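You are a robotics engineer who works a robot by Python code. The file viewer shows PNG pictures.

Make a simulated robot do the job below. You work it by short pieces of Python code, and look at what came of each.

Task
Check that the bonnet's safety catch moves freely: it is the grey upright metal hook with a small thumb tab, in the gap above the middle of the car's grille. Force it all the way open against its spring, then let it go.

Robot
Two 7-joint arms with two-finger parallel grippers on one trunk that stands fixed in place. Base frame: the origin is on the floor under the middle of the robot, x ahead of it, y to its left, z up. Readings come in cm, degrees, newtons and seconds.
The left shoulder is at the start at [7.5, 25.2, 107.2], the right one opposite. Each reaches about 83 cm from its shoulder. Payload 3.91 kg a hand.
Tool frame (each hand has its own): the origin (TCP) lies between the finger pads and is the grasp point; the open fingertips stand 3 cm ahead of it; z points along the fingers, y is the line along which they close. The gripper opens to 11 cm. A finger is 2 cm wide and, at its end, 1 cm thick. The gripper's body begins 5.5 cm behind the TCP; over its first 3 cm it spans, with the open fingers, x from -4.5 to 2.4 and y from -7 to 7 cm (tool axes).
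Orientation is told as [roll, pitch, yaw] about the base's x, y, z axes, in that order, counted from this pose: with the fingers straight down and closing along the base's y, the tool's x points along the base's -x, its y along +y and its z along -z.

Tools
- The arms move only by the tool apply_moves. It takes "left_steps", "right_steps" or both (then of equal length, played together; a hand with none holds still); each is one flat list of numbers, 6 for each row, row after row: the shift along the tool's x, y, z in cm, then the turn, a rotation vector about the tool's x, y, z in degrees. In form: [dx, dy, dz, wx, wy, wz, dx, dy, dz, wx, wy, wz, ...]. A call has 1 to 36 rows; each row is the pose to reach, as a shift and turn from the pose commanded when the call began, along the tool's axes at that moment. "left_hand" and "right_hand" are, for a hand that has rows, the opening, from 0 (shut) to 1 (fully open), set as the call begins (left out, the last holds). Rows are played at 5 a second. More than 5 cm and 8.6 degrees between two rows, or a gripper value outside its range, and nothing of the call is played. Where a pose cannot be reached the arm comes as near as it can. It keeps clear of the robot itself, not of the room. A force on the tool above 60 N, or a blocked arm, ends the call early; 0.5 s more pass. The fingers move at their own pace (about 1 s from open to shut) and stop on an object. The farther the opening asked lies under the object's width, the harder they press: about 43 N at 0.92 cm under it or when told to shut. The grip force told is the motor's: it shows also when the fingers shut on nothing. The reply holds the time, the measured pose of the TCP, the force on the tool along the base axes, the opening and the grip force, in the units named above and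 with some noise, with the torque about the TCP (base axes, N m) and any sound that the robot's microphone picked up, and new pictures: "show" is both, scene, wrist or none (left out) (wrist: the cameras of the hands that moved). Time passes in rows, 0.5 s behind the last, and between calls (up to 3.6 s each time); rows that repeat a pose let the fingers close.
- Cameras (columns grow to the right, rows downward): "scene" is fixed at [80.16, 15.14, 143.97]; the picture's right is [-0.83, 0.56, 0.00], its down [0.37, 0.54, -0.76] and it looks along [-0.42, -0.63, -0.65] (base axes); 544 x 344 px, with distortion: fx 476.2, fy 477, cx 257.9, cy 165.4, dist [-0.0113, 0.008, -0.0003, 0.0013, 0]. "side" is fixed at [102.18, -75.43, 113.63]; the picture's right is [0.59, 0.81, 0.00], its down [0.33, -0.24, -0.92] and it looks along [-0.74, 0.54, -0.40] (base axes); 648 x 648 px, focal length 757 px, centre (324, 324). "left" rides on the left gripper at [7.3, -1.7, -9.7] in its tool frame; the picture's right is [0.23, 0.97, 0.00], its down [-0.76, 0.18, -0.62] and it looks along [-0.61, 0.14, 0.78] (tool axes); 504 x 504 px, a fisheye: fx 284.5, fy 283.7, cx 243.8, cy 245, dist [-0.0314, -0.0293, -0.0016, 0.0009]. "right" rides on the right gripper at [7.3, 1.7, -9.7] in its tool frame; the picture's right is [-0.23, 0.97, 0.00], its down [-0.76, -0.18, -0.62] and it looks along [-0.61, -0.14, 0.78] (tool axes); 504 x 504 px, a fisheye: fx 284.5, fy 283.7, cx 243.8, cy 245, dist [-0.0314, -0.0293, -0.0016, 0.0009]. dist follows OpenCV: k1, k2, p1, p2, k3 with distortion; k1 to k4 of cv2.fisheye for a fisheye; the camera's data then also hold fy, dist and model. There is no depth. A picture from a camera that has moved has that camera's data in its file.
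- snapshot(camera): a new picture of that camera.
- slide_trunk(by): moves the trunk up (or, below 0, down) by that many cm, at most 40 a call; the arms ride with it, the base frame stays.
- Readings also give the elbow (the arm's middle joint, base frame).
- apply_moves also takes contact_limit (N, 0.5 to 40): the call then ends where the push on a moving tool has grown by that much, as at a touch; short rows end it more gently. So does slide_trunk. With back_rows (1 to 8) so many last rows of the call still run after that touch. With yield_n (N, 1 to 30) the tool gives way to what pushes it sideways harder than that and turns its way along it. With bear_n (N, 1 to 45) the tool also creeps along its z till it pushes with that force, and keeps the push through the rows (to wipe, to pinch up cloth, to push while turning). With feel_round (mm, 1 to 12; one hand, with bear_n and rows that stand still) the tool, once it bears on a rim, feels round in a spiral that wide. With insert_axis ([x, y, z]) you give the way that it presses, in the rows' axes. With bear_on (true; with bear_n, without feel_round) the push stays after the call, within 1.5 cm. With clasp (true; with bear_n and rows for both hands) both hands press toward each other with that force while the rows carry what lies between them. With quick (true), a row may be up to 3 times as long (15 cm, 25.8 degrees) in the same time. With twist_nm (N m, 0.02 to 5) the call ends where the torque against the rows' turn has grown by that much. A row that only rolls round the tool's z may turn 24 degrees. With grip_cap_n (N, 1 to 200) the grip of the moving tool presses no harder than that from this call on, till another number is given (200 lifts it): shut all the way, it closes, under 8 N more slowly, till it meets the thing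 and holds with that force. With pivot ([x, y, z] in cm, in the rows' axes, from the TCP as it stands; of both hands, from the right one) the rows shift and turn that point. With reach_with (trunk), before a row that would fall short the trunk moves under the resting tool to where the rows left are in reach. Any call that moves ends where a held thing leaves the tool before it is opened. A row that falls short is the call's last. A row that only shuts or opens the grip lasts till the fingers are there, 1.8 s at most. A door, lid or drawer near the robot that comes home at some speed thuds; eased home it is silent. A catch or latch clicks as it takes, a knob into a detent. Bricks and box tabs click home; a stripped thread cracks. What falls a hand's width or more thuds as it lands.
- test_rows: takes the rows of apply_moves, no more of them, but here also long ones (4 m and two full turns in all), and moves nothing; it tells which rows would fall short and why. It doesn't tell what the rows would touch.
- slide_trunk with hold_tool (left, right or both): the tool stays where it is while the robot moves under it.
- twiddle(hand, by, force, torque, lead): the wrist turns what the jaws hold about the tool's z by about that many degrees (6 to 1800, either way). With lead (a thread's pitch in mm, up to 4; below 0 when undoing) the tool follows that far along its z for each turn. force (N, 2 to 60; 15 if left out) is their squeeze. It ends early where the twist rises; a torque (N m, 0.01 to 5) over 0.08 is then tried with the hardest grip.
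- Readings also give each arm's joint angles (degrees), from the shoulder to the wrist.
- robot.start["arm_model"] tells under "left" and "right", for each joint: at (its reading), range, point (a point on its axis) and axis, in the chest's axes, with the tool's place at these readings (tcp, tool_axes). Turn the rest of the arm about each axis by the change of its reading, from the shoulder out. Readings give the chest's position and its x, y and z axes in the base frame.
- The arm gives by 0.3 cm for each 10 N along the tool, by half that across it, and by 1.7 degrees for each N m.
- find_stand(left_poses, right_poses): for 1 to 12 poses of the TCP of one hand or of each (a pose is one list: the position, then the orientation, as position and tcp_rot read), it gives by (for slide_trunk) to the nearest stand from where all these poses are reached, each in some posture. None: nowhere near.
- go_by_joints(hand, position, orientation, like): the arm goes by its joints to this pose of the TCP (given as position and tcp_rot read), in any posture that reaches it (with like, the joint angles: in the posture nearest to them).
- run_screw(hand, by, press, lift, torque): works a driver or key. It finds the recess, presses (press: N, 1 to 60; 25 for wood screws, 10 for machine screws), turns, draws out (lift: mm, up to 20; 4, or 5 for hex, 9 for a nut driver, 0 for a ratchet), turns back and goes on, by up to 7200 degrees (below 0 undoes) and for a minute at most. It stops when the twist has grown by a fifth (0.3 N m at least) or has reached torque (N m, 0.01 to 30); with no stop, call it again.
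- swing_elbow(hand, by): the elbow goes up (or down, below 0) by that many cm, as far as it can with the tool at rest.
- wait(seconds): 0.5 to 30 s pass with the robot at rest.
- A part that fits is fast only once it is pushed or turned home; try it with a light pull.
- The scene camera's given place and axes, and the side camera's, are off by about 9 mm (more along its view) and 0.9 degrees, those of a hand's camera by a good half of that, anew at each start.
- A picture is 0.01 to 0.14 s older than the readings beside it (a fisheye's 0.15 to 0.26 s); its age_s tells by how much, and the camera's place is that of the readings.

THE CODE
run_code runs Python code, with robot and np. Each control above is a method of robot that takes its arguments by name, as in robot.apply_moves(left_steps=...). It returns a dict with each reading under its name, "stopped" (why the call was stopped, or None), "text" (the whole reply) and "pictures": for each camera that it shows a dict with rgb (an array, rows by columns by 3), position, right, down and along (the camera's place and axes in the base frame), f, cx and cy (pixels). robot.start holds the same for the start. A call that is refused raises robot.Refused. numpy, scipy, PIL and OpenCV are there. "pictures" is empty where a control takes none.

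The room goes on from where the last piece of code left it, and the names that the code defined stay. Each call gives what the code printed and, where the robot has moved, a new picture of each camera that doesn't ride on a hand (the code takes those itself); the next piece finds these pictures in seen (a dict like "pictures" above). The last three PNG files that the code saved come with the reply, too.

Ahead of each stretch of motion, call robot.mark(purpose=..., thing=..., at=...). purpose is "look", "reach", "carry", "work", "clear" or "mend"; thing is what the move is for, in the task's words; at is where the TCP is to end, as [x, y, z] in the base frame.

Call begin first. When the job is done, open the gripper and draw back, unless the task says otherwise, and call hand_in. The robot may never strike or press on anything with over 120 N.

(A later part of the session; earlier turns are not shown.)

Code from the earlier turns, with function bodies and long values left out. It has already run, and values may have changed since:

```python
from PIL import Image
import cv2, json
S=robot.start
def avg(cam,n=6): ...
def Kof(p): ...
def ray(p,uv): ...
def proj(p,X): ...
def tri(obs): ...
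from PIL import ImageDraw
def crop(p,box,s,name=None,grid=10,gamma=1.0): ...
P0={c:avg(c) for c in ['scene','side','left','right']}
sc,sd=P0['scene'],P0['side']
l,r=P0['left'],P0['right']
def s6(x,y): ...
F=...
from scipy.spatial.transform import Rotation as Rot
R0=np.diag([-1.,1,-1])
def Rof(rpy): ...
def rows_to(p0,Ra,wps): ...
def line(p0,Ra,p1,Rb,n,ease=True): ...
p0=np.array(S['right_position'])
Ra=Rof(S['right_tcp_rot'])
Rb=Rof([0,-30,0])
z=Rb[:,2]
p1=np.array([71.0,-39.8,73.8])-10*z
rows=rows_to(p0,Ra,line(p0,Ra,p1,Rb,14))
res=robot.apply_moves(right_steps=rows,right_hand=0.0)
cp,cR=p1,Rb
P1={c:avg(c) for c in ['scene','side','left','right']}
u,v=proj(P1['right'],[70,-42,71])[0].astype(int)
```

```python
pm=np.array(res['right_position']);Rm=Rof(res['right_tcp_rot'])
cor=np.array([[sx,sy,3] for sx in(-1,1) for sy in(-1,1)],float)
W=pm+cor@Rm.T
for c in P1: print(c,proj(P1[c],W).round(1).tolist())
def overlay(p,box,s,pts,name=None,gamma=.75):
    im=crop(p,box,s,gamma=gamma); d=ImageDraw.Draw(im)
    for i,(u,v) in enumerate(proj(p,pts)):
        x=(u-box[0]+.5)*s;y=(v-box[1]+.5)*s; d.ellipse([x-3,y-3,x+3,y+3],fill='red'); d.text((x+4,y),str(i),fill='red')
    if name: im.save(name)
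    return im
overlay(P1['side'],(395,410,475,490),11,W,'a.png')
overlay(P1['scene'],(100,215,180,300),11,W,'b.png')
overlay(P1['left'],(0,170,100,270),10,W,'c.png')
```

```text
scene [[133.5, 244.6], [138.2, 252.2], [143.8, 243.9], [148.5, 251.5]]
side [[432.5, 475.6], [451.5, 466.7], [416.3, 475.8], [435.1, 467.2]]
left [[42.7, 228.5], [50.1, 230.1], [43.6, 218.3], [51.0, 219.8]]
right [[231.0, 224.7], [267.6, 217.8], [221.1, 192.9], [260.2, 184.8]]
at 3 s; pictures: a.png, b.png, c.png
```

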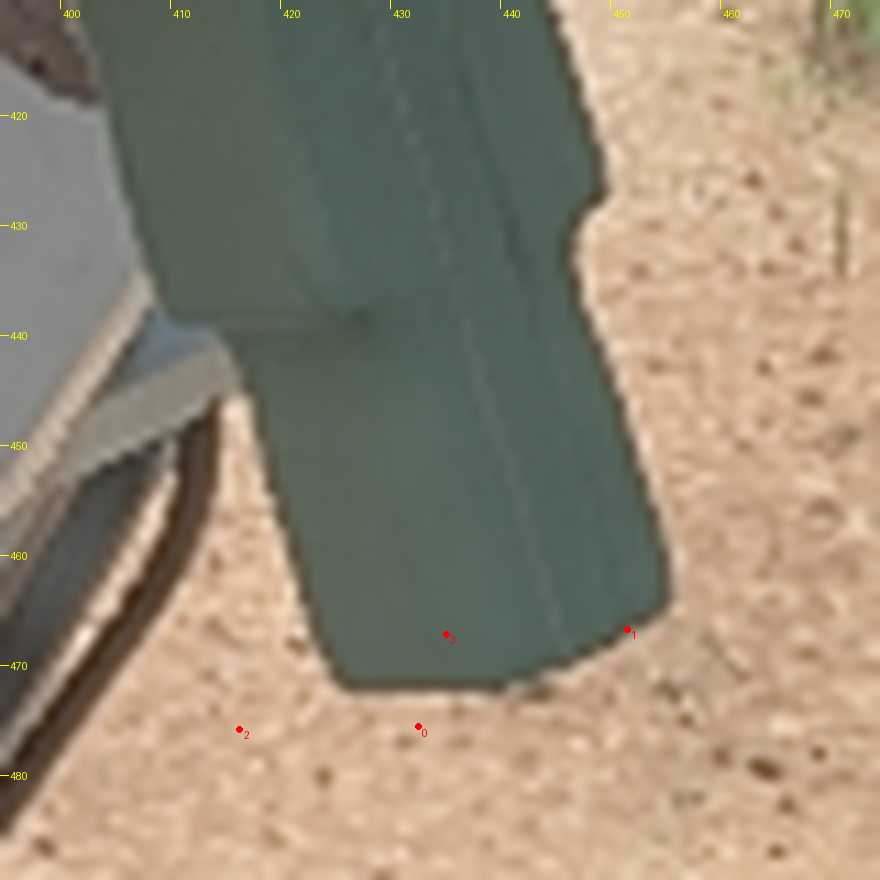

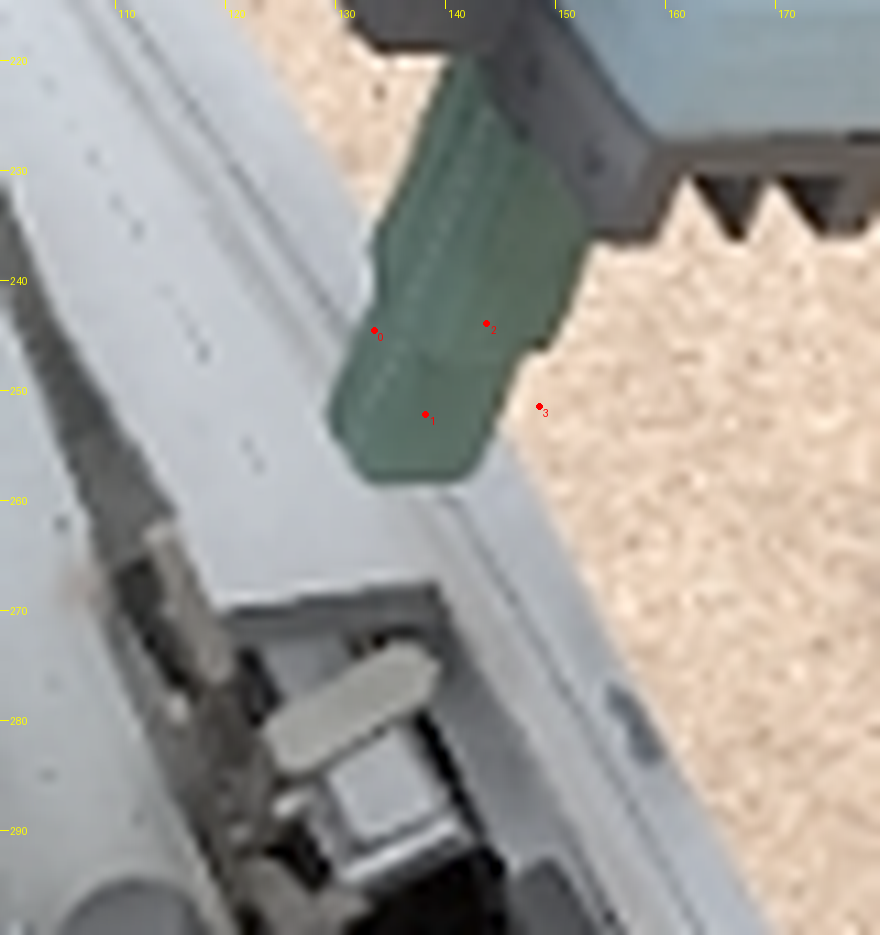

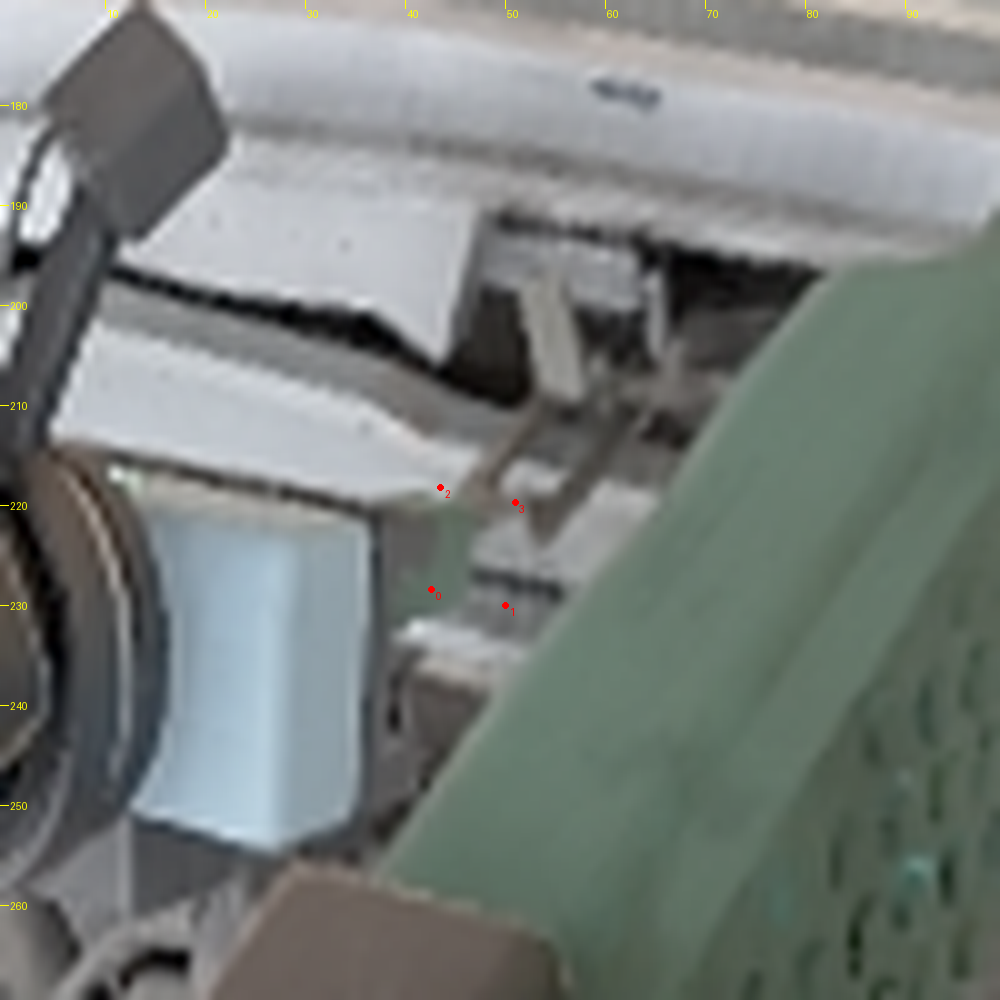

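```python
from scipy.optimize import least_squares
r1=P1['right']
views={'sc':(sc,'sc'),'sd':(sd,'sd'),'l':(l,'l'),'r0':(r,'r'),'r1':(r1,'r')}
OB={
'tip':{'sc':(114.3,262.8),'sd':(431,546.3),'l':(42.3,224),'r1':(201.4,182.9)},
'nose':{'sc':(119,276),'sd':(445.5,559.6),'r1':(222.8,153.6)},
'tip2':{'sc':(115.3,278.7),'sd':(457,562.5),'l':(53.8,223.5),'r1':(229.5,162.2)},
'nose2':{'sd':(442.5,585),'r1':(210.9,151)},
'tabend':{'sc':(138.5,274.3),'sd':(403,571.5),'l':(53.7,197.8),'r0':(302.5,270.3),'r1':(192.8,92.5)},
'tabroot':{'sc':(124.5,283),'l':(55.7,209.7),'r0':(304,281.5),'r1':(208,121.5)},
'bump':{'sc':(111.2,299.3),'sd':(505.3,569.2),'r1':(274.9,165)},
'rivet':{'sc':(96.8,296.8),'sd':(500.8,607.5),'r1':(246.4,173.9)},
'wire':{'sc':(137.5,306),'sd':(471.5,580),'r0':(325.5,270.5),'r1':(268.5,90.8)},
'cornerR':{'sc':(139.2,267.5),'l':(47.7,190.5),'r1':(158.2,85.8)},
'cornerR2':{'l':(43.8,205.7),'r0':(283.3,283.7),'r1':(157.5,131.7)},
'cornerL':{'sc':(167.5,319.8),'sd':(493.8,526.5),'r0':(354,256.5),'r1':(346,55)},
'mark':{'sc':(157.2,280.2),'l':(62.2,178.8),'r0':(303,249.5),'r1':(193,38)},
}
pS=np.array(S['right_position']);RS=Rof(S['right_tcp_rot']);pL=np.array(S['left_position']);RL=Rof(S['left_tcp_rot'])
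tc=pm+Rm@[0,0,3]
KN=[('sd',tc,proj(sd,tc)[0]+[6,-3],1.),('sc',tc,proj(sc,tc)[0]+[-4.6,6.5],1.),
('r1',pm+Rm@[.95,0,3],(250,176.3),2.),
('r0',pS+RS@[.95,-5.5,3],(141,203.5),2.5),('r0',pS+RS@[.95,5.5,3],(364.5,157),2.5),
('r0',pS+RS@[-.95,-5.5,3],(156,228.5),2.5),('r0',pS+RS@[-.95,5.5,3],(364.5,192),2.5),
('l',pL+RL@[.95,-5.5,3],(132,171),2.5),('l',pL+RL@[.95,5.5,3],(342,213.5),2.5),
('sd',pS+RS@[0,-6,3],(92,167),2.),('sd',pS+RS@[0,6,3],(208,152),2.),
('sd',pL+RL@[0,-6,3],(476,95),2.),('sd',pL+RL@[0,6,3],(548,87),2.),
('sc',pS+RS@[0,-6,3],(260,71),2.),('sc',pS+RS@[0,6,3],(297.5,98),2.),
('sc',pL+RL@[0,-6,3],(368,187),2.5),('sc',pL+RL@[0,6,3],(444,247),2.5)]
cams=['sc','sd','l','r']
def adj(p,x):
    q=dict(p);M=np.array([p['right'],p['down'],p['along']]).T
    M2=M@Rot.from_rotvec(x[3:],degrees=True).as_matrix()
    q['position']=p['position']+M@x[:3];q['right'],q['down'],q['along']=M2.T;return q
def solve():
    names=list(OB)
    X0=np.array([tri([(views[v][0],uv) for v,uv in OB[n].items()])[0] for n in names])
    def f(x):
        C={c:x[6*i:6*i+6] for i,c in enumerate(cams)};X=x[24:].reshape(-1,3)
        V={v:adj(p,C[c]) for v,(p,c) in views.items()};e=[]
        for n,Xi in zip(names,X):
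            for v,uv in OB[n].items(): e+=list((proj(V[v],Xi)[0]-uv)/.8)
        for v,Xi,uv,s in KN: e+=list((proj(V[v],Xi)[0]-uv)/s)
        for c in cams: e+=list(C[c]/(.7 if c in('sc','sd') else .4))
        return np.array(e)
    o=least_squares(f,np.r_[np.zeros(24),X0.ravel()],loss='soft_l1')
    C={c:o.x[6*i:6*i+6] for i,c in enumerate(cams)};X=dict(zip(names,o.x[24:].reshape(-1,3)))
    V={v:adj(p,C[c]) for v,(p,c) in views.items()}
    for c in C: print(c,C[c].round(2))
    for n in names: print(n,X[n].round(2),{v:(proj(V[v],X[n])[0]-uv).round(1).tolist() for v,uv in OB[n].items()})
    print([(v,(proj(V[v],Xi)[0]-uv).round(1).tolist()) for v,Xi,uv,s in KN])
    return C,X,V
C,X,V=solve()
def ortho(p,x,yr=(-50,-33),zr=(64,79),s=60,gamma=.6):
    ys=np.arange(yr[1],yr[0],-1/s);zs=np.arange(zr[1],zr[0],-1/s);Y,Z=np.meshgrid(ys,zs)
    uv=proj(p,np.c_[np.full(Y.size,x),Y.ravel(),Z.ravel()]).reshape(*Y.shape,2).astype(np.float32)
    a=cv2.remap(p['rgb'],uv[...,0],uv[...,1],cv2.INTER_CUBIC);im=Image.fromarray((255*(a/255.)**gamma).astype(np.uint8));d=ImageDraw.Draw(im)
    for y in range(yr[0],yr[1]+1):
        d.text(((yr[1]-y)*s,0),str(y),fill='yellow')
        for z in range(zr[0],zr[1]+1): d.ellipse([(yr[1]-y)*s-1,(zr[1]-z)*s-1,(yr[1]-y)*s+1,(zr[1]-z)*s+1],fill='yellow')
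    for z in range(zr[0],zr[1]+1): d.text((0,(zr[1]-z)*s),str(z),fill='yellow')
    return im
ortho(V['r1'],X['tip'][0]-.25).save('a.png');ortho(V['sd'],X['tip'][0]+.25).save('b.png')
```

```text
sc [ 0.79 -0.33 -1.48  0.82  0.26 -0.21]
sd [ 0.09 -0.01 -1.04 -0.06 -0.67 -0.01]
l [ 0.28 -0.19  0.32 -0.06  0.24 -0.05]
r [-0.57  0.39  0.97 -0.24  0.41 -0.08]
tip [ 70.63 -43.37  75.96] {'sc': [-0.0, 0.0], 'sd': [0.2, -0.1], 'l': [-0.1, 0.3], 'r1': [-0.2, -0.2]}
nose [ 70.64 -41.73  73.87] {'sc': [0.7, 0.1], 'sd': [0.1, 0.1], 'r1': [-0.1, 0.2]}
tip2 [ 71.53 -41.44  74.05] {'sc': [0.2, 0.1], 'sd': [-0.4, 0.2], 'l': [-0.4, 0.4], 'r1': [0.4, 0.1]}
nose2 [ 71.51 -42.78  72.56] {'sd': [-0.0, 0.0], 'r1': [0.0, 0.0]}
tabend [ 67.04 -42.74  70.61] {'sc': [0.2, 0.1], 'sd': [0.3, -0.0], 'l': [0.0, -0.6], 'r0': [-0.1, 1.0], 'r1': [-0.2, -0.1]}
tabroot [ 70.15 -42.54  70.64] {'sc': [-0.8, -0.5], 'l': [0.3, -0.4], 'r0': [0.6, 0.1], 'r1': [-0.0, -0.1]}
bump [ 73.72 -38.31  73.4 ] {'sc': [-0.3, -0.3], 'sd': [0.5, -0.3], 'r1': [-0.4, -0.4]}
rivet [ 75.59 -40.79  72.43] {'sc': [0.0, 0.5], 'sd': [-0.2, -0.0], 'r1': [-0.0, 0.1]}
wire [ 69.76 -37.54  68.95] {'sc': [0.2, -0.1], 'sd': [-0.2, 0.2], 'r0': [0.4, -0.1], 'r1': [0.1, 0.2]}
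cornerR [ 66.13 -45.05  69.66] {'sc': [-0.2, -0.2], 'l': [0.1, -0.1], 'r1': [0.0, -0.0]}
cornerR2 [ 70.51 -46.99  69.75] {'l': [0.2, 0.3], 'r0': [0.2, -0.4], 'r1': [-0.2, 0.1]}
cornerL [ 66.54 -31.51  69.57] {'sc': [0.1, -0.2], 'sd': [-0.2, 0.2], 'r0': [-0.2, -0.3], 'r1': [0.3, 0.2]}
mark [ 64.03 -41.86  67.51] {'sc': [-0.0, 0.0], 'l': [0.0, 0.1], 'r0': [-0.1, 0.2], 'r1': [-0.0, -0.1]}
[('sd', [-0.0, -0.0]), ('sc', [-0.7, 0.6]), ('r1', [0.7, 0.1]), ('r0', [1.3, -2.0]), ('r0', [-2.5, 0.6]), ('r0', [0.2, 2.4]), ('r0', [-1.8, -0.4]), ('l', [0.8, -0.0]), ('l', [-0.5, -0.5]), ('sd', [0.5, -0.6]), ('sd', [-0.8, -0.4]), ('sd', [-0.5, -0.3]), ('sd', [-0.1, -0.1]), ('sc', [0.4, -0.4]), ('sc', [0.2, -0.2]), ('sc', [1.3, -0.1]), ('sc', [0.6, -0.3])]
at 3 s; pictures: a.png, b.png
```

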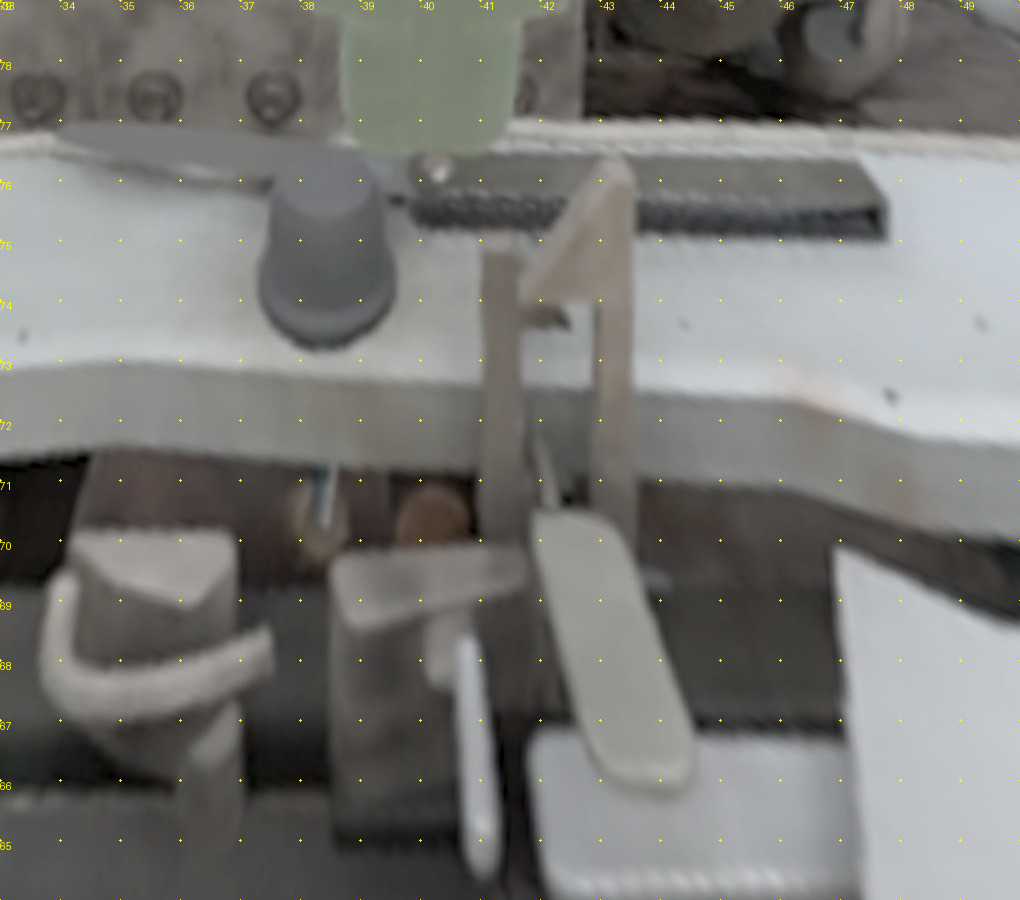

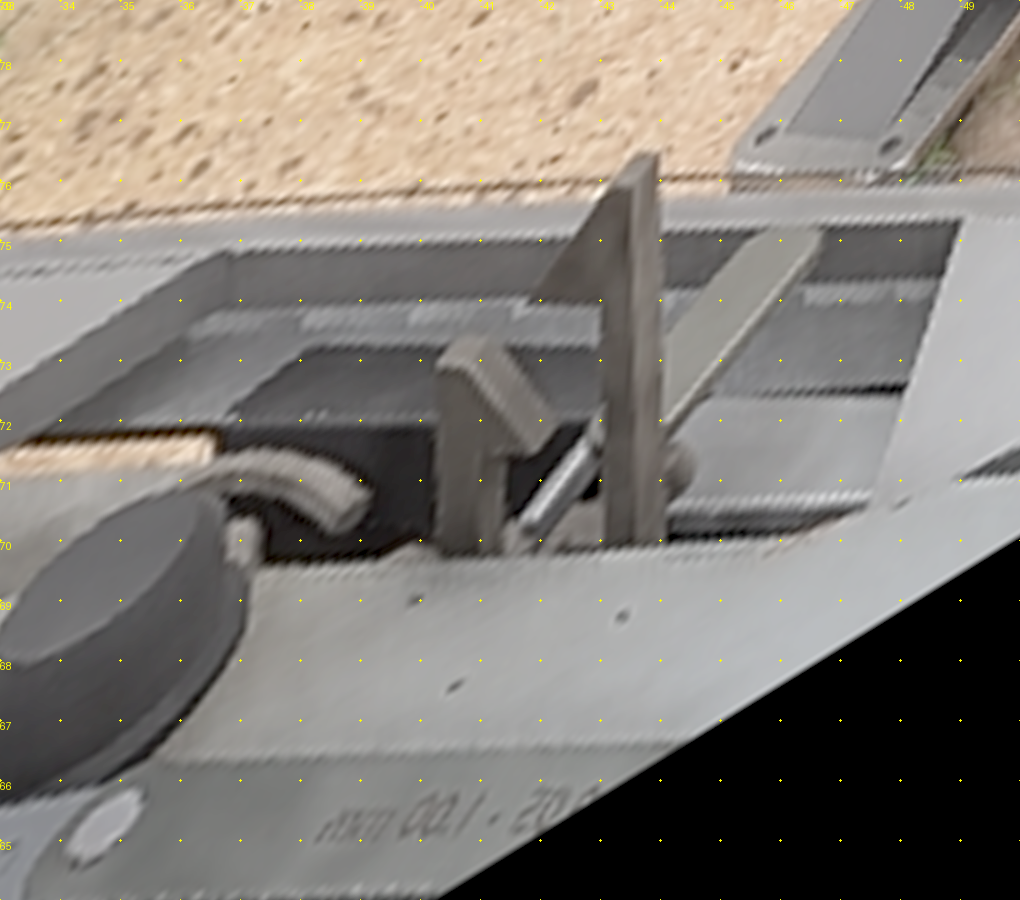

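```python
A={c:avg(c,16) for c in ['side','right','scene']}
def enh(p,box,s,name,lo=10,hi=150):
    q=dict(p);a=p['rgb'].astype(float);a=a+0.8*(a-cv2.GaussianBlur(a,(0,0),1.2))
    q['rgb']=np.clip((a-lo)/(hi-lo)*255,0,255).astype(np.uint8);return crop(q,box,s,name,gamma=.8)
enh(A['side'],(405,570,465,625),17,'a.png')
enh(A['right'],(170,70,265,150),11,'b.png')
enh(A['scene'],(104,255,150,312),17,'c.png',10,220)
print('pin far',tri([(V['sd'],(444,598.5)),(V['r1'],(216,130))]))
print('tab root',proj(V['sd'],X['tabroot']))
def onplane(p,uv,ax,val):
    o,d=ray(p,uv);return (o+d*(val-o[ax])/d[ax]).round(2)
for x in (69.5,70,70.5): print('round',onplane(V['sd'],(420,602),0,x),'rod',onplane(V['r1'],(190,117),0,x))
```

```text
pin far (array([ 71.23, -42.2 ,  70.7 ]), [0.0, 0.0])
tab root [[431.25081012 592.59593839]]
round [ 69.5  -43.06  69.47] rod [ 69.5  -43.76  70.32]
round [ 70.   -43.55  70.13] rod [ 70.   -43.94  69.72]
round [ 70.5  -44.05  70.8 ] rod [ 70.5  -44.12  69.12]
at 3 s; pictures: a.png, b.png, c.png
```

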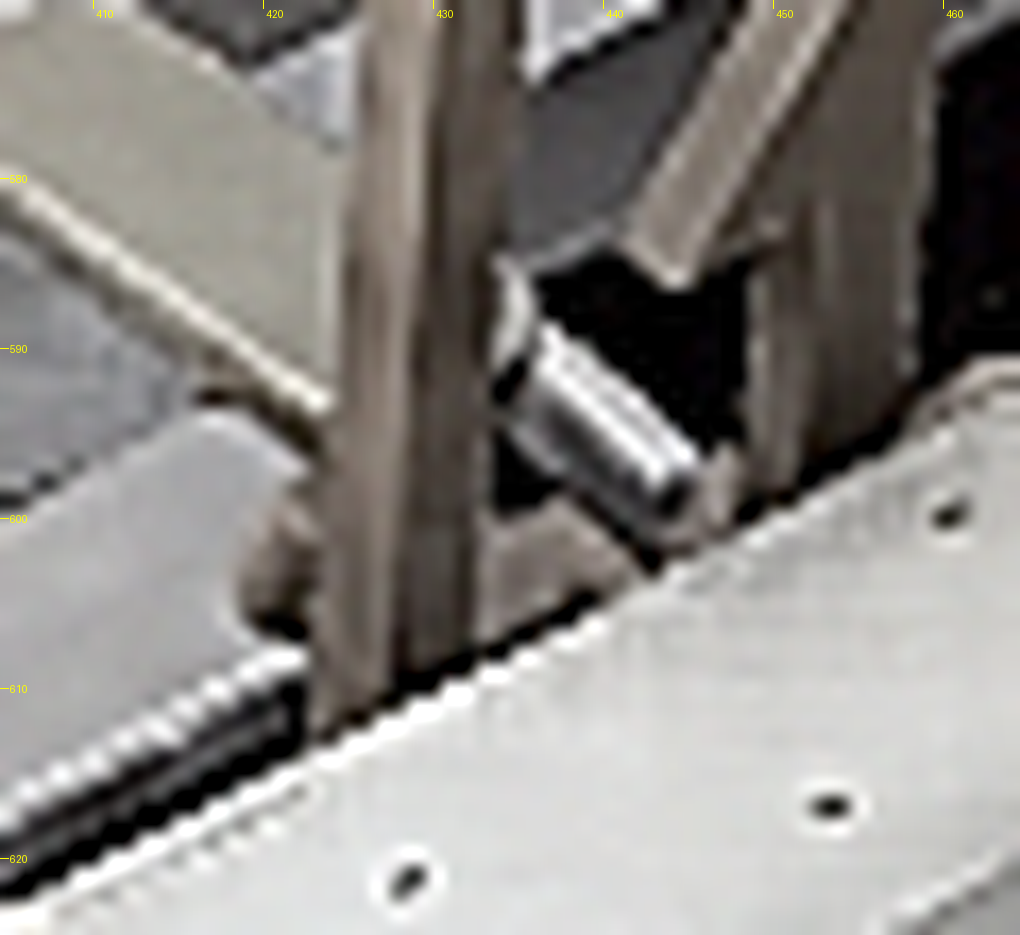

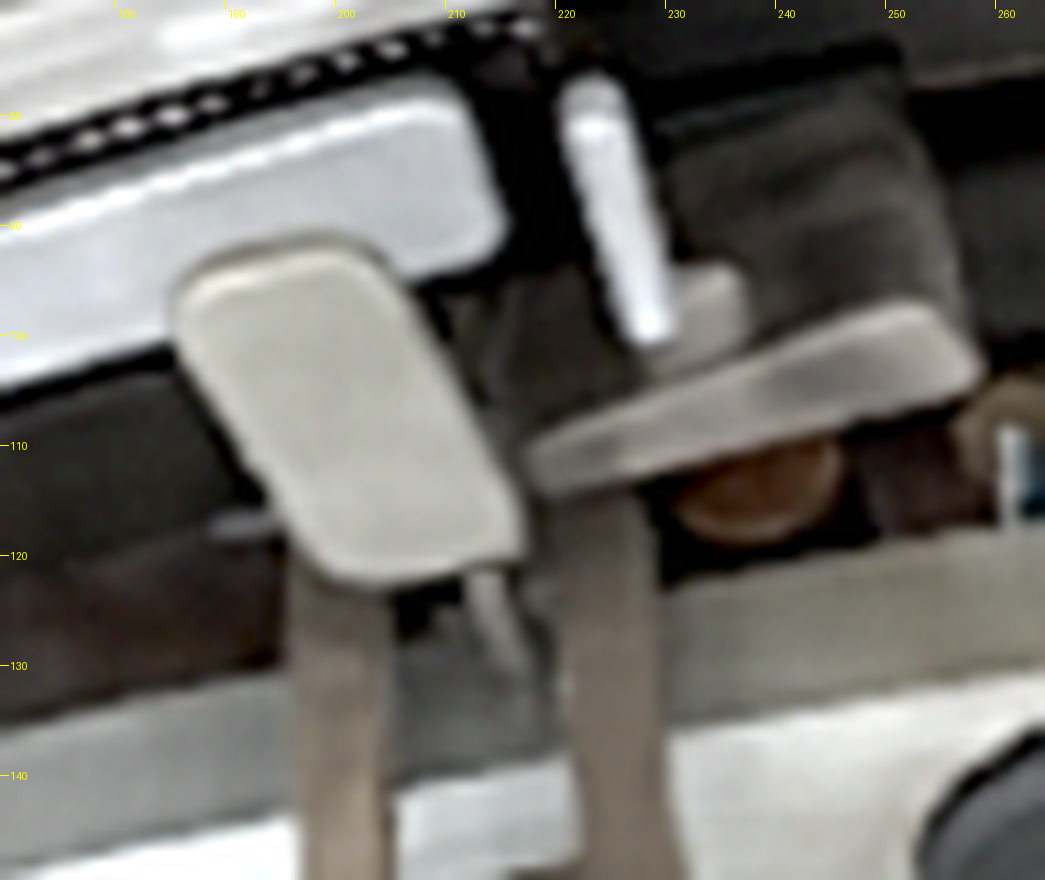

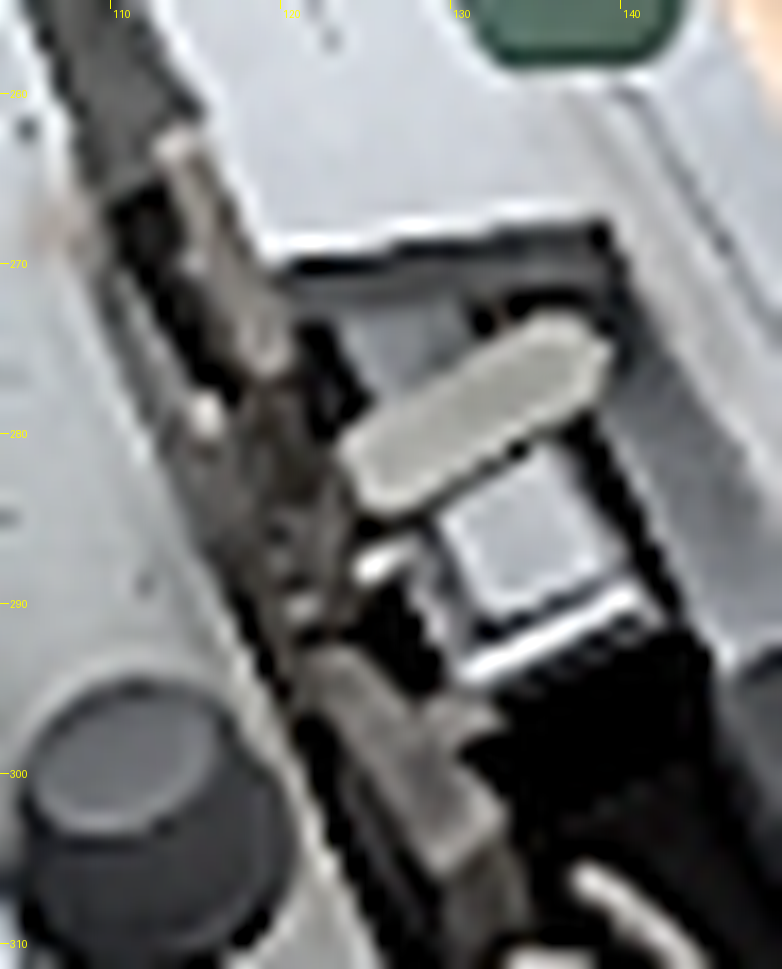

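```python
bias=pm-p1
T=np.array([70.3,-40.1,73.95]); p2=T-3*z-bias
robot.mark(purpose='reach',thing="bonnet's safety catch",at=[float(x) for x in p2])
res=robot.apply_moves(right_steps=rows_to(cp,cR,line(cp,cR,p2,cR,7)),contact_limit=5)
def show(res): print({k:res[k] for k in ['stopped','t','right_position','right_tcp_rot','right_ft_force','right_ft_torque']})
show(res); cp=p2
def look(res,n=6):
    Q={'side':adj(avg('side',n),C['sd']),'right':adj(avg('right',n),C['r']),'scene':adj(avg('scene',n),C['sc'])}
    pm=np.array(res['right_position']);Rm=Rof(res['right_tcp_rot']);W=pm+cor@Rm.T
    print('tip centre',W.mean(0).round(2))
    pts=np.vstack([W,X['tip'],X['nose'],X['tip2'],X['tabend']])
    overlay(Q['side'],(360,510,510,635),7,pts,'a.png')
    u,v=proj(Q['right'],[70,-43,72.5])[0].astype(int)
    overlay(Q['right'],(u-85,v-80,u+85,v+80),6,pts,'b.png')
    return Q
Q2=look(res)
```

```text
{'stopped': None, 't': 6.4, 'right_position': [68.99, -40.16, 76.74], 'right_tcp_rot': [-0.1, -30.0, 0.1], 'right_ft_force': [-0.4, -0.6, -0.2], 'right_ft_torque': [-0.01, 0.01, -0.02]}
tip centre [ 70.49 -40.16  74.14]
at 6 s; pictures: scene, side, a.png, b.png
```

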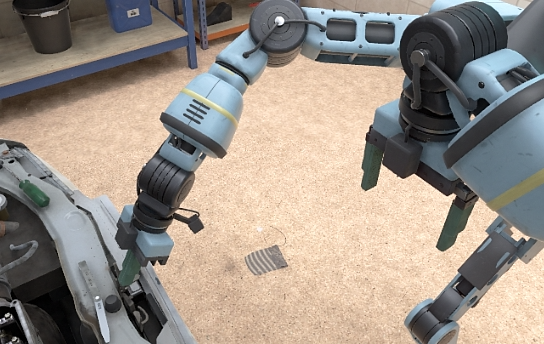

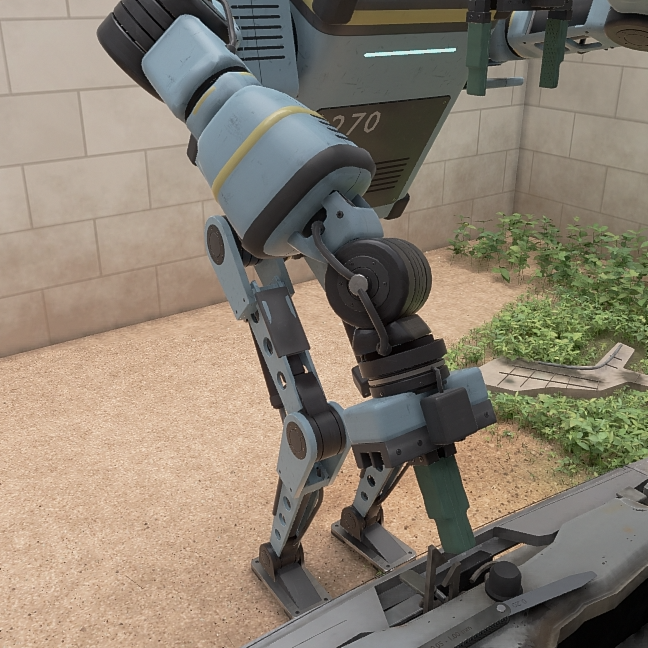

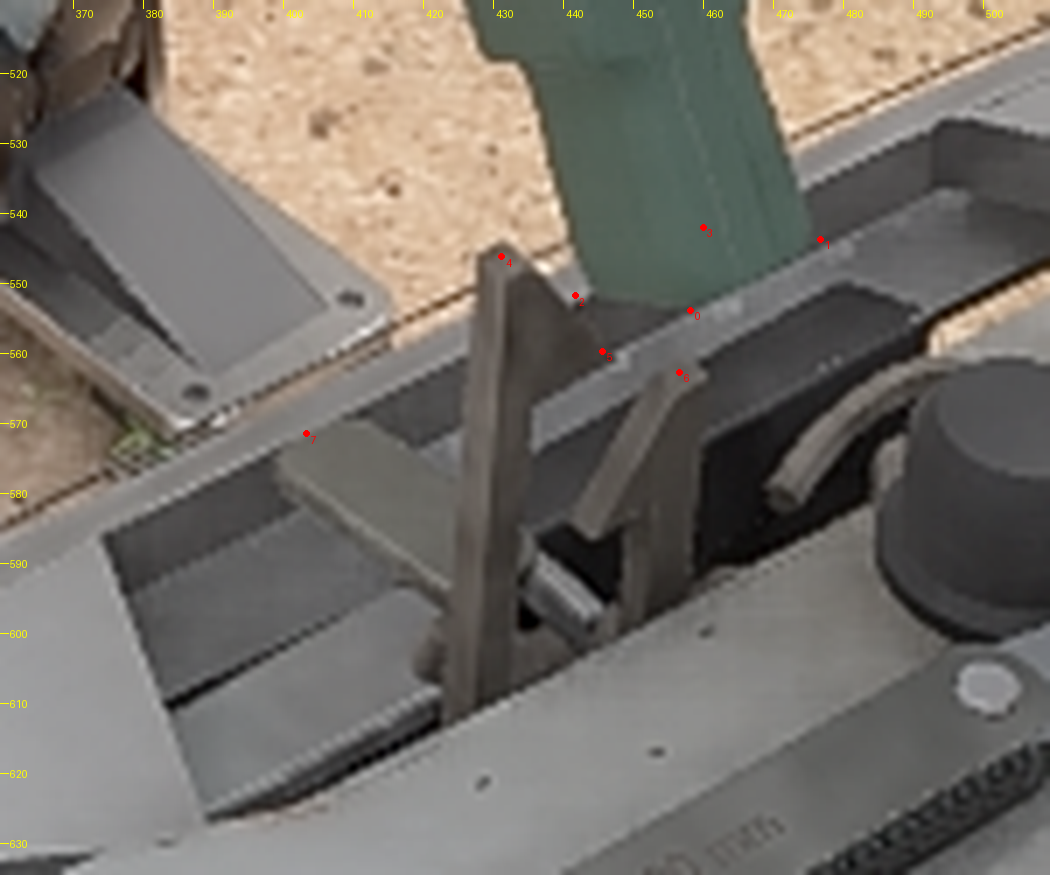

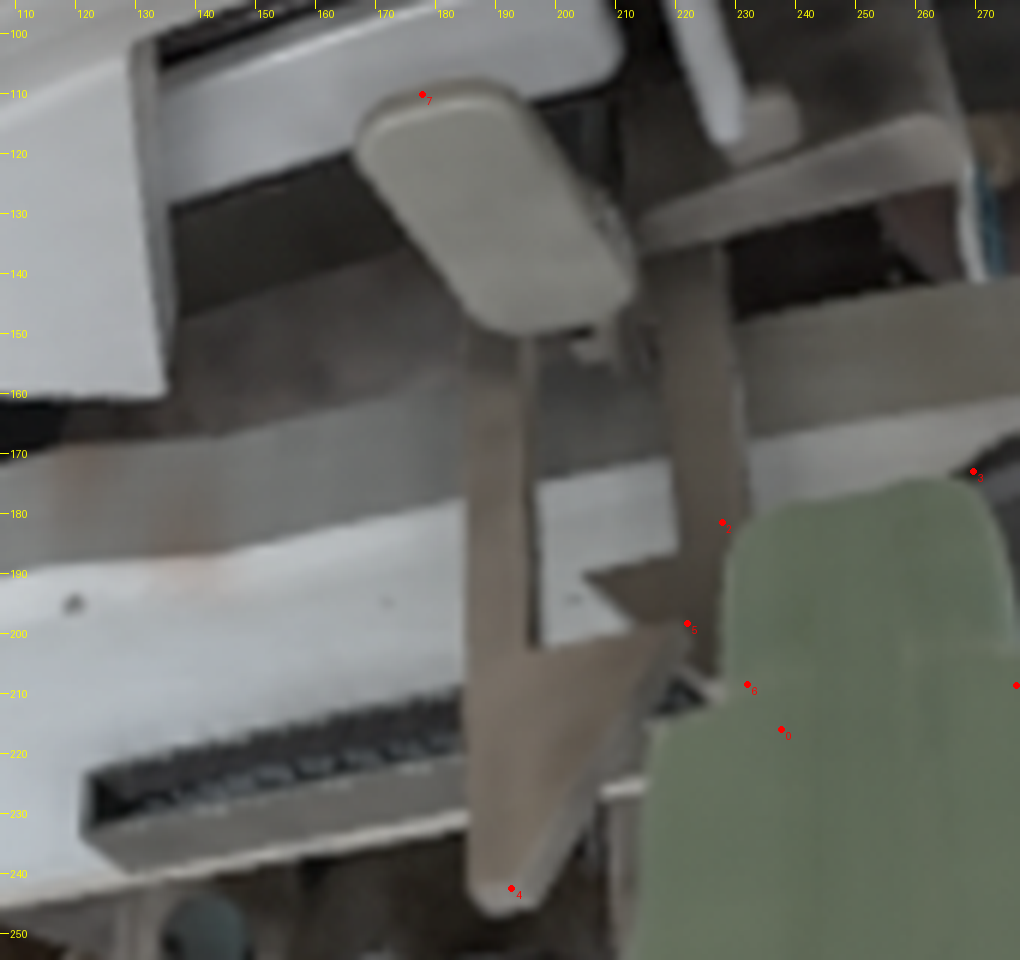

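```python
Tm=np.array(res['right_position'])+3*z
off=cp-Tm
wps=[[70.35,-40.5,73.88],[70.3,-41.0,73.8],[70.3,-41.5,73.8],[70.3,-42.0,73.8],[70.3,-42.5,73.78],[70.3,-42.8,73.72]]
robot.mark(purpose='work',thing="bonnet's safety catch",at=[float(x) for x in np.array(wps[-1])+off])
res=robot.apply_moves(right_steps=rows_to(cp,cR,[(np.array(w)+off,cR) for w in wps]),contact_limit=14)
show(res);print(res['text'][:300])
Q3=look(res)
```

```text
{'stopped': None, 't': 8.0, 'right_position': [68.82, -42.57, 76.2], 'right_tcp_rot': [0.0, -30.2, 0.2], 'right_ft_force': [2.9, 1.9, -0.7], 'right_ft_torque': [0.09, -0.03, 0.09]}
t: 8.0
left_position: [42.59, -6.89, 106.63]
left_tcp_rot: [0.0, 0.0, 0.0]
left_ft_force: [-0.2, 0.3, 0.1]
left_ft_torque: [-0.05, -0.03, 0.01]
left_width: 11.02
left_gripper_force: 0.1
left_joint angles: [128.2, -2.9, -64.8, 85.7, 95.2, -115.2, 91.3]
left_elbow: [40.37, 20.67, 112.12]
right_positio
tip centre [ 70.33 -42.56  73.61]
at 8 s; pictures: scene, side, a.png, b.png
```

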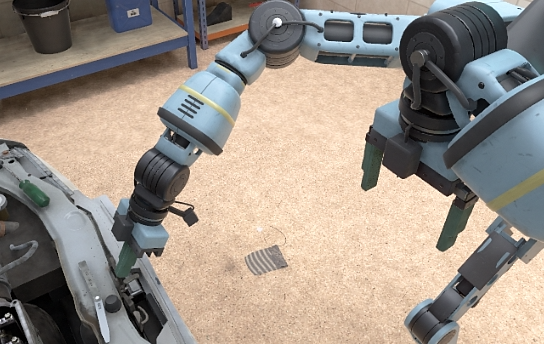

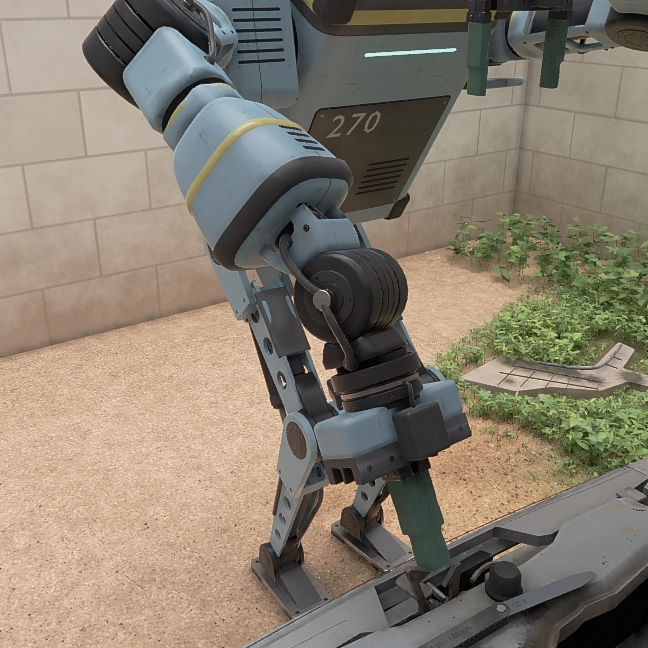

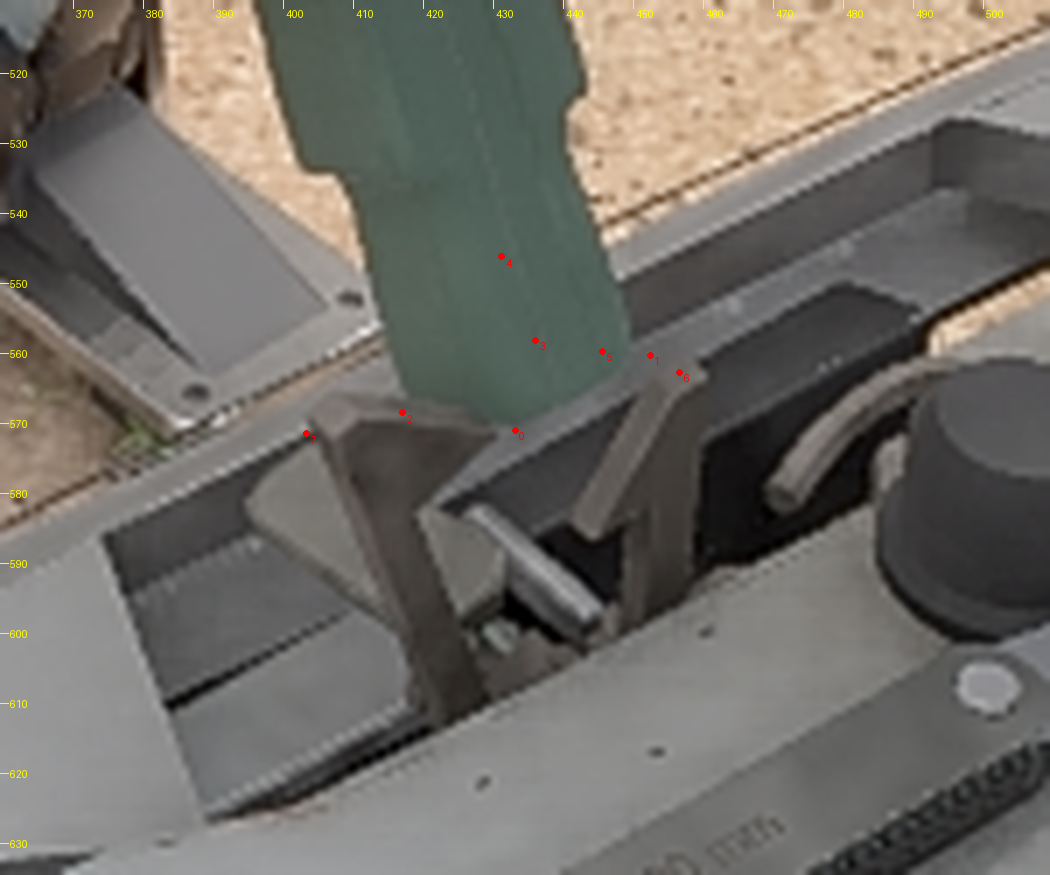

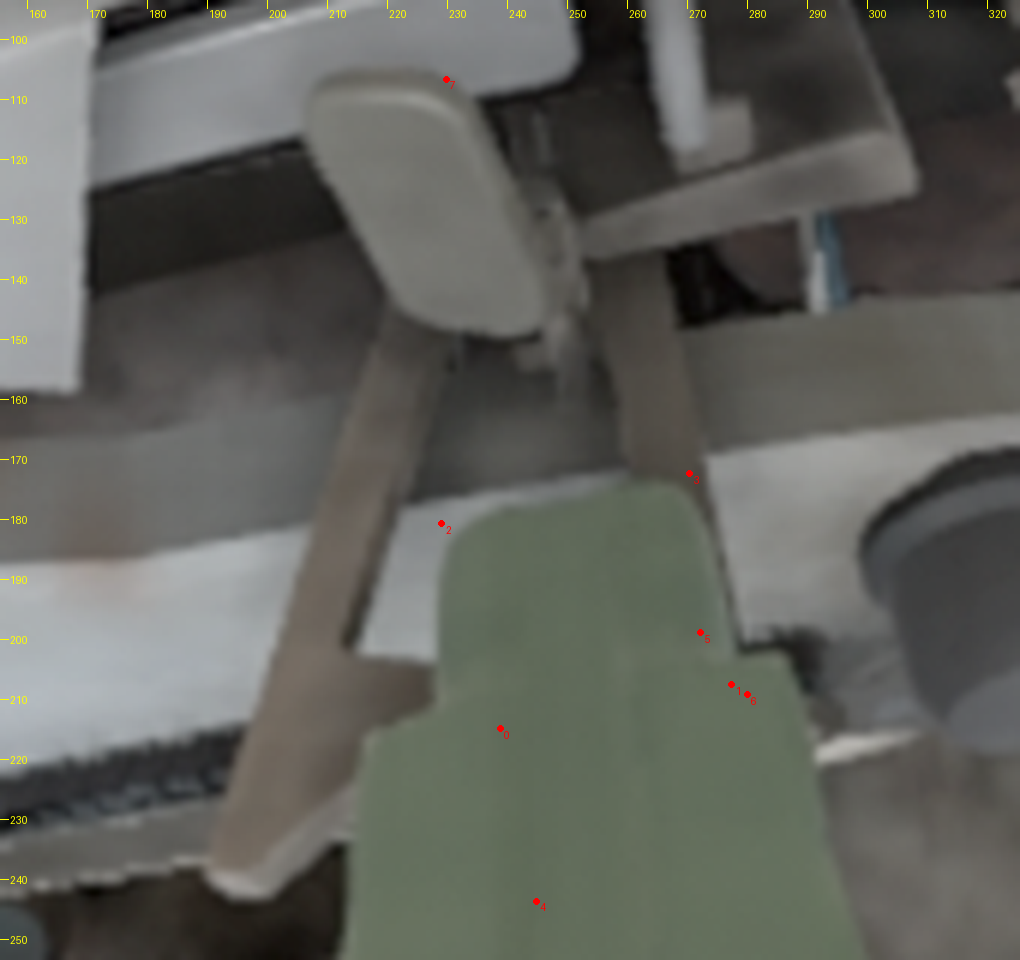

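```python
def both(Q,name):
    a=ortho(Q['right'],70.4,(-51,-39),(66,78),50);b=ortho(Q['side'],70.88,(-51,-39),(66,78),50)
    im=Image.new('RGB',(1200,600));im.paste(a,(0,0));im.paste(b,(600,0));im.save(name)
both(Q2,'a.png');both(Q3,'b.png')
t1=tri([(Q3['side'],(406.5,568.5)),(Q3['right'],(196.5,241))]);print(t1)
n0=onplane(Q2['side'],(447.3,560.7),0,70.88);n1=onplane(Q3['side'],(430.3,571),0,70.88)
a0=onplane(Q2['side'],(431,546.3),0,70.63);a1=onplane(Q3['side'],(406.5,568.5),0,70.63)
print(n0,n1,a0,a1)
c=lambda v:v[1]+1j*v[2]
e1=onplane(Q3['right'],(217.5,107.5),0,67.04);print(e1)
def fit(A,B):
    A=np.array([c(a) for a in A]);B=np.array([c(b) for b in B]);q=np.sum((B-B.mean())*np.conj(A-A.mean()));q/=abs(q)
    return np.degrees(np.angle(q)),(B.mean()-q*A.mean())/(1-q)
print(fit([n0,a0,X['tabend']],[n1,a1,e1]))
```

```text
(array([ 70.79, -45.83,  75.26]), [0.06, 0.06])
[ 70.88 -41.78  73.96] [ 70.88 -43.54  73.87] [ 70.63 -43.38  75.96] [ 70.63 -45.75  75.07]
[ 67.04 -43.32  70.44]
(np.float64(20.869634864086642), np.complex128(-42.38138103231542+69.0586686822775j))
at 8 s; pictures: a.png, b.png
```

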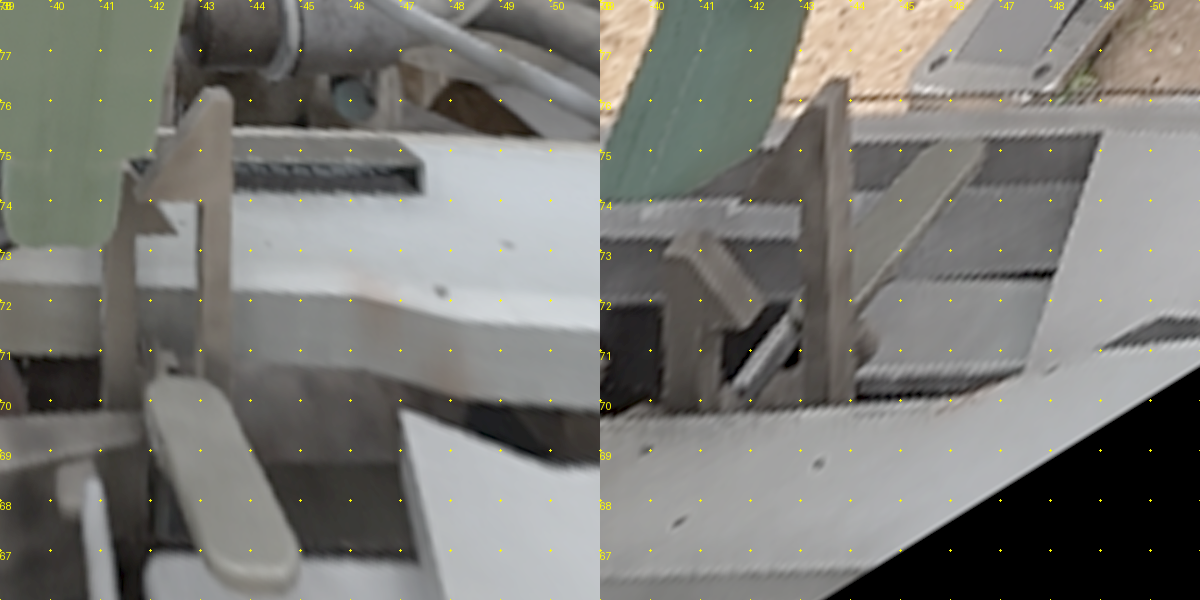

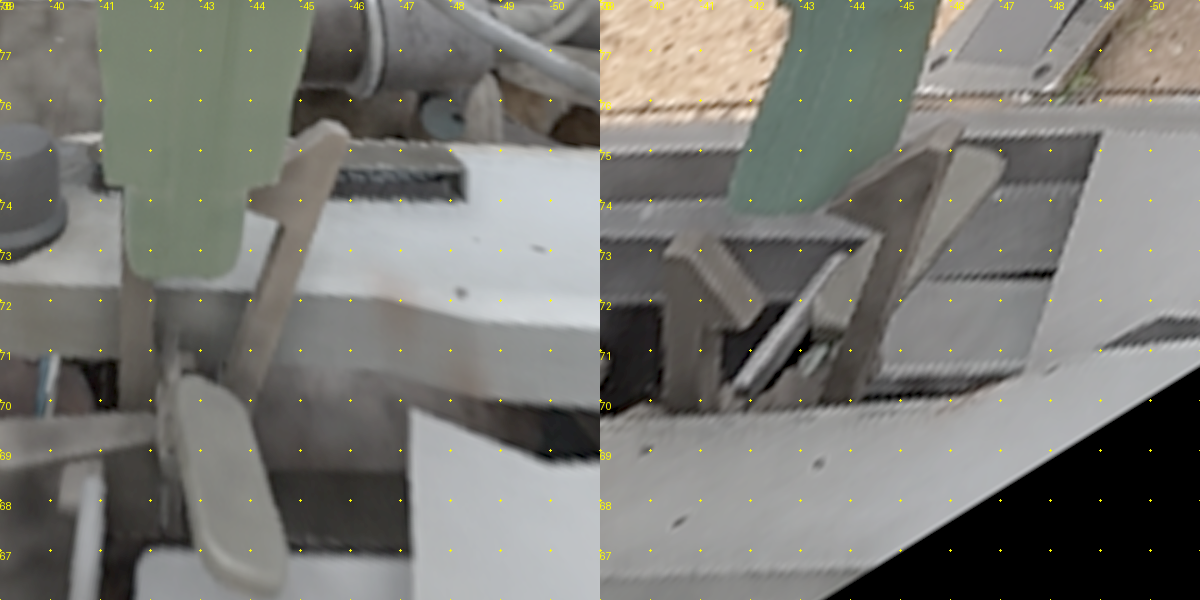

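```python
cp=np.array(wps[-1])+off
Tm=np.array([70.33,-42.56,73.61]); off3=cp-Tm
def Tarc(th):
    a=np.radians(th-7.2); ov=np.interp(th,[21,36],[.26,.6])
    return np.array([70.33,-42.38-4.95*np.sin(a)+.98,69.06+4.95*np.cos(a)-ov])
ths=np.arange(23,68,2.)
robot.mark(purpose='work',thing="bonnet's safety catch",at=[float(x) for x in Tarc(45)+off3])
res=robot.apply_moves(right_steps=rows_to(cp,cR,[(Tarc(t)+off3,cR) for t in ths]),contact_limit=8)
show(res);print(res['text'])
Q4=look(res,4);both(Q4,'c.png')
```

```text
{'stopped': "stopped in row 6 (right hand): the force on the tool changed by as much as was asked; the commanded pose now lies on the row's line, as far along as the tool got", 't': 9.7, 'right_position': [68.75, -42.79, 76.09], 'right_tcp_rot': [0.1, -30.3, 0.3], 'right_ft_force': [1.5, 3.3, -0.6], 'right_ft_torque': [0.1, -0.02, 0.06]}
t: 9.7
left_position: [42.72, -6.85, 106.65]
left_tcp_rot: [0.0, 0.0, 0.0]
left_ft_force: [0.0, 0.3, 0.7]
left_ft_torque: [0.01, 0.0, 0.01]
left_width: 11.02
left_gripper_force: 0.1
left_joint angles: [128.2, -2.9, -64.8, 85.7, 95.2, -115.2, 91.3]
left_elbow: [40.37, 20.67, 112.12]
right_position: [68.75, -42.79, 76.09]
right_tcp_rot: [0.1, -30.3, 0.3]
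right_ft_force: [1.5, 3.3, -0.6]
right_ft_torque: [0.1, -0.02, 0.06]
right_width: 0.02
right_gripper_force: 32.9
right_joint angles: [-49.2, 137.4, 41.0, 67.5, 102.0, -25.7, 24.5]
right_elbow: [33.41, -46.41, 109.24]
right joints allow a turn about the tool's z of: [160.0, -190.0]
trunk travel left (down, up): [-33.6, 17.8]
chest position: [5.79, 0.05, 108.22]
chest axes: [[0.8516, -0.0004, -0.5242], [0.0, 1.0, -0.0006], [0.5242, 0.0005, 0.8516]]
heard: thud
stopped in row 6 (right hand): the force on the tool changed by as much as was asked; the commanded pose now lies on the row's line, as far along as the tool got
tip centre [ 70.26 -42.78  73.5 ]
at 10 s; pictures: scene, side, a.png, b.png, c.png
```

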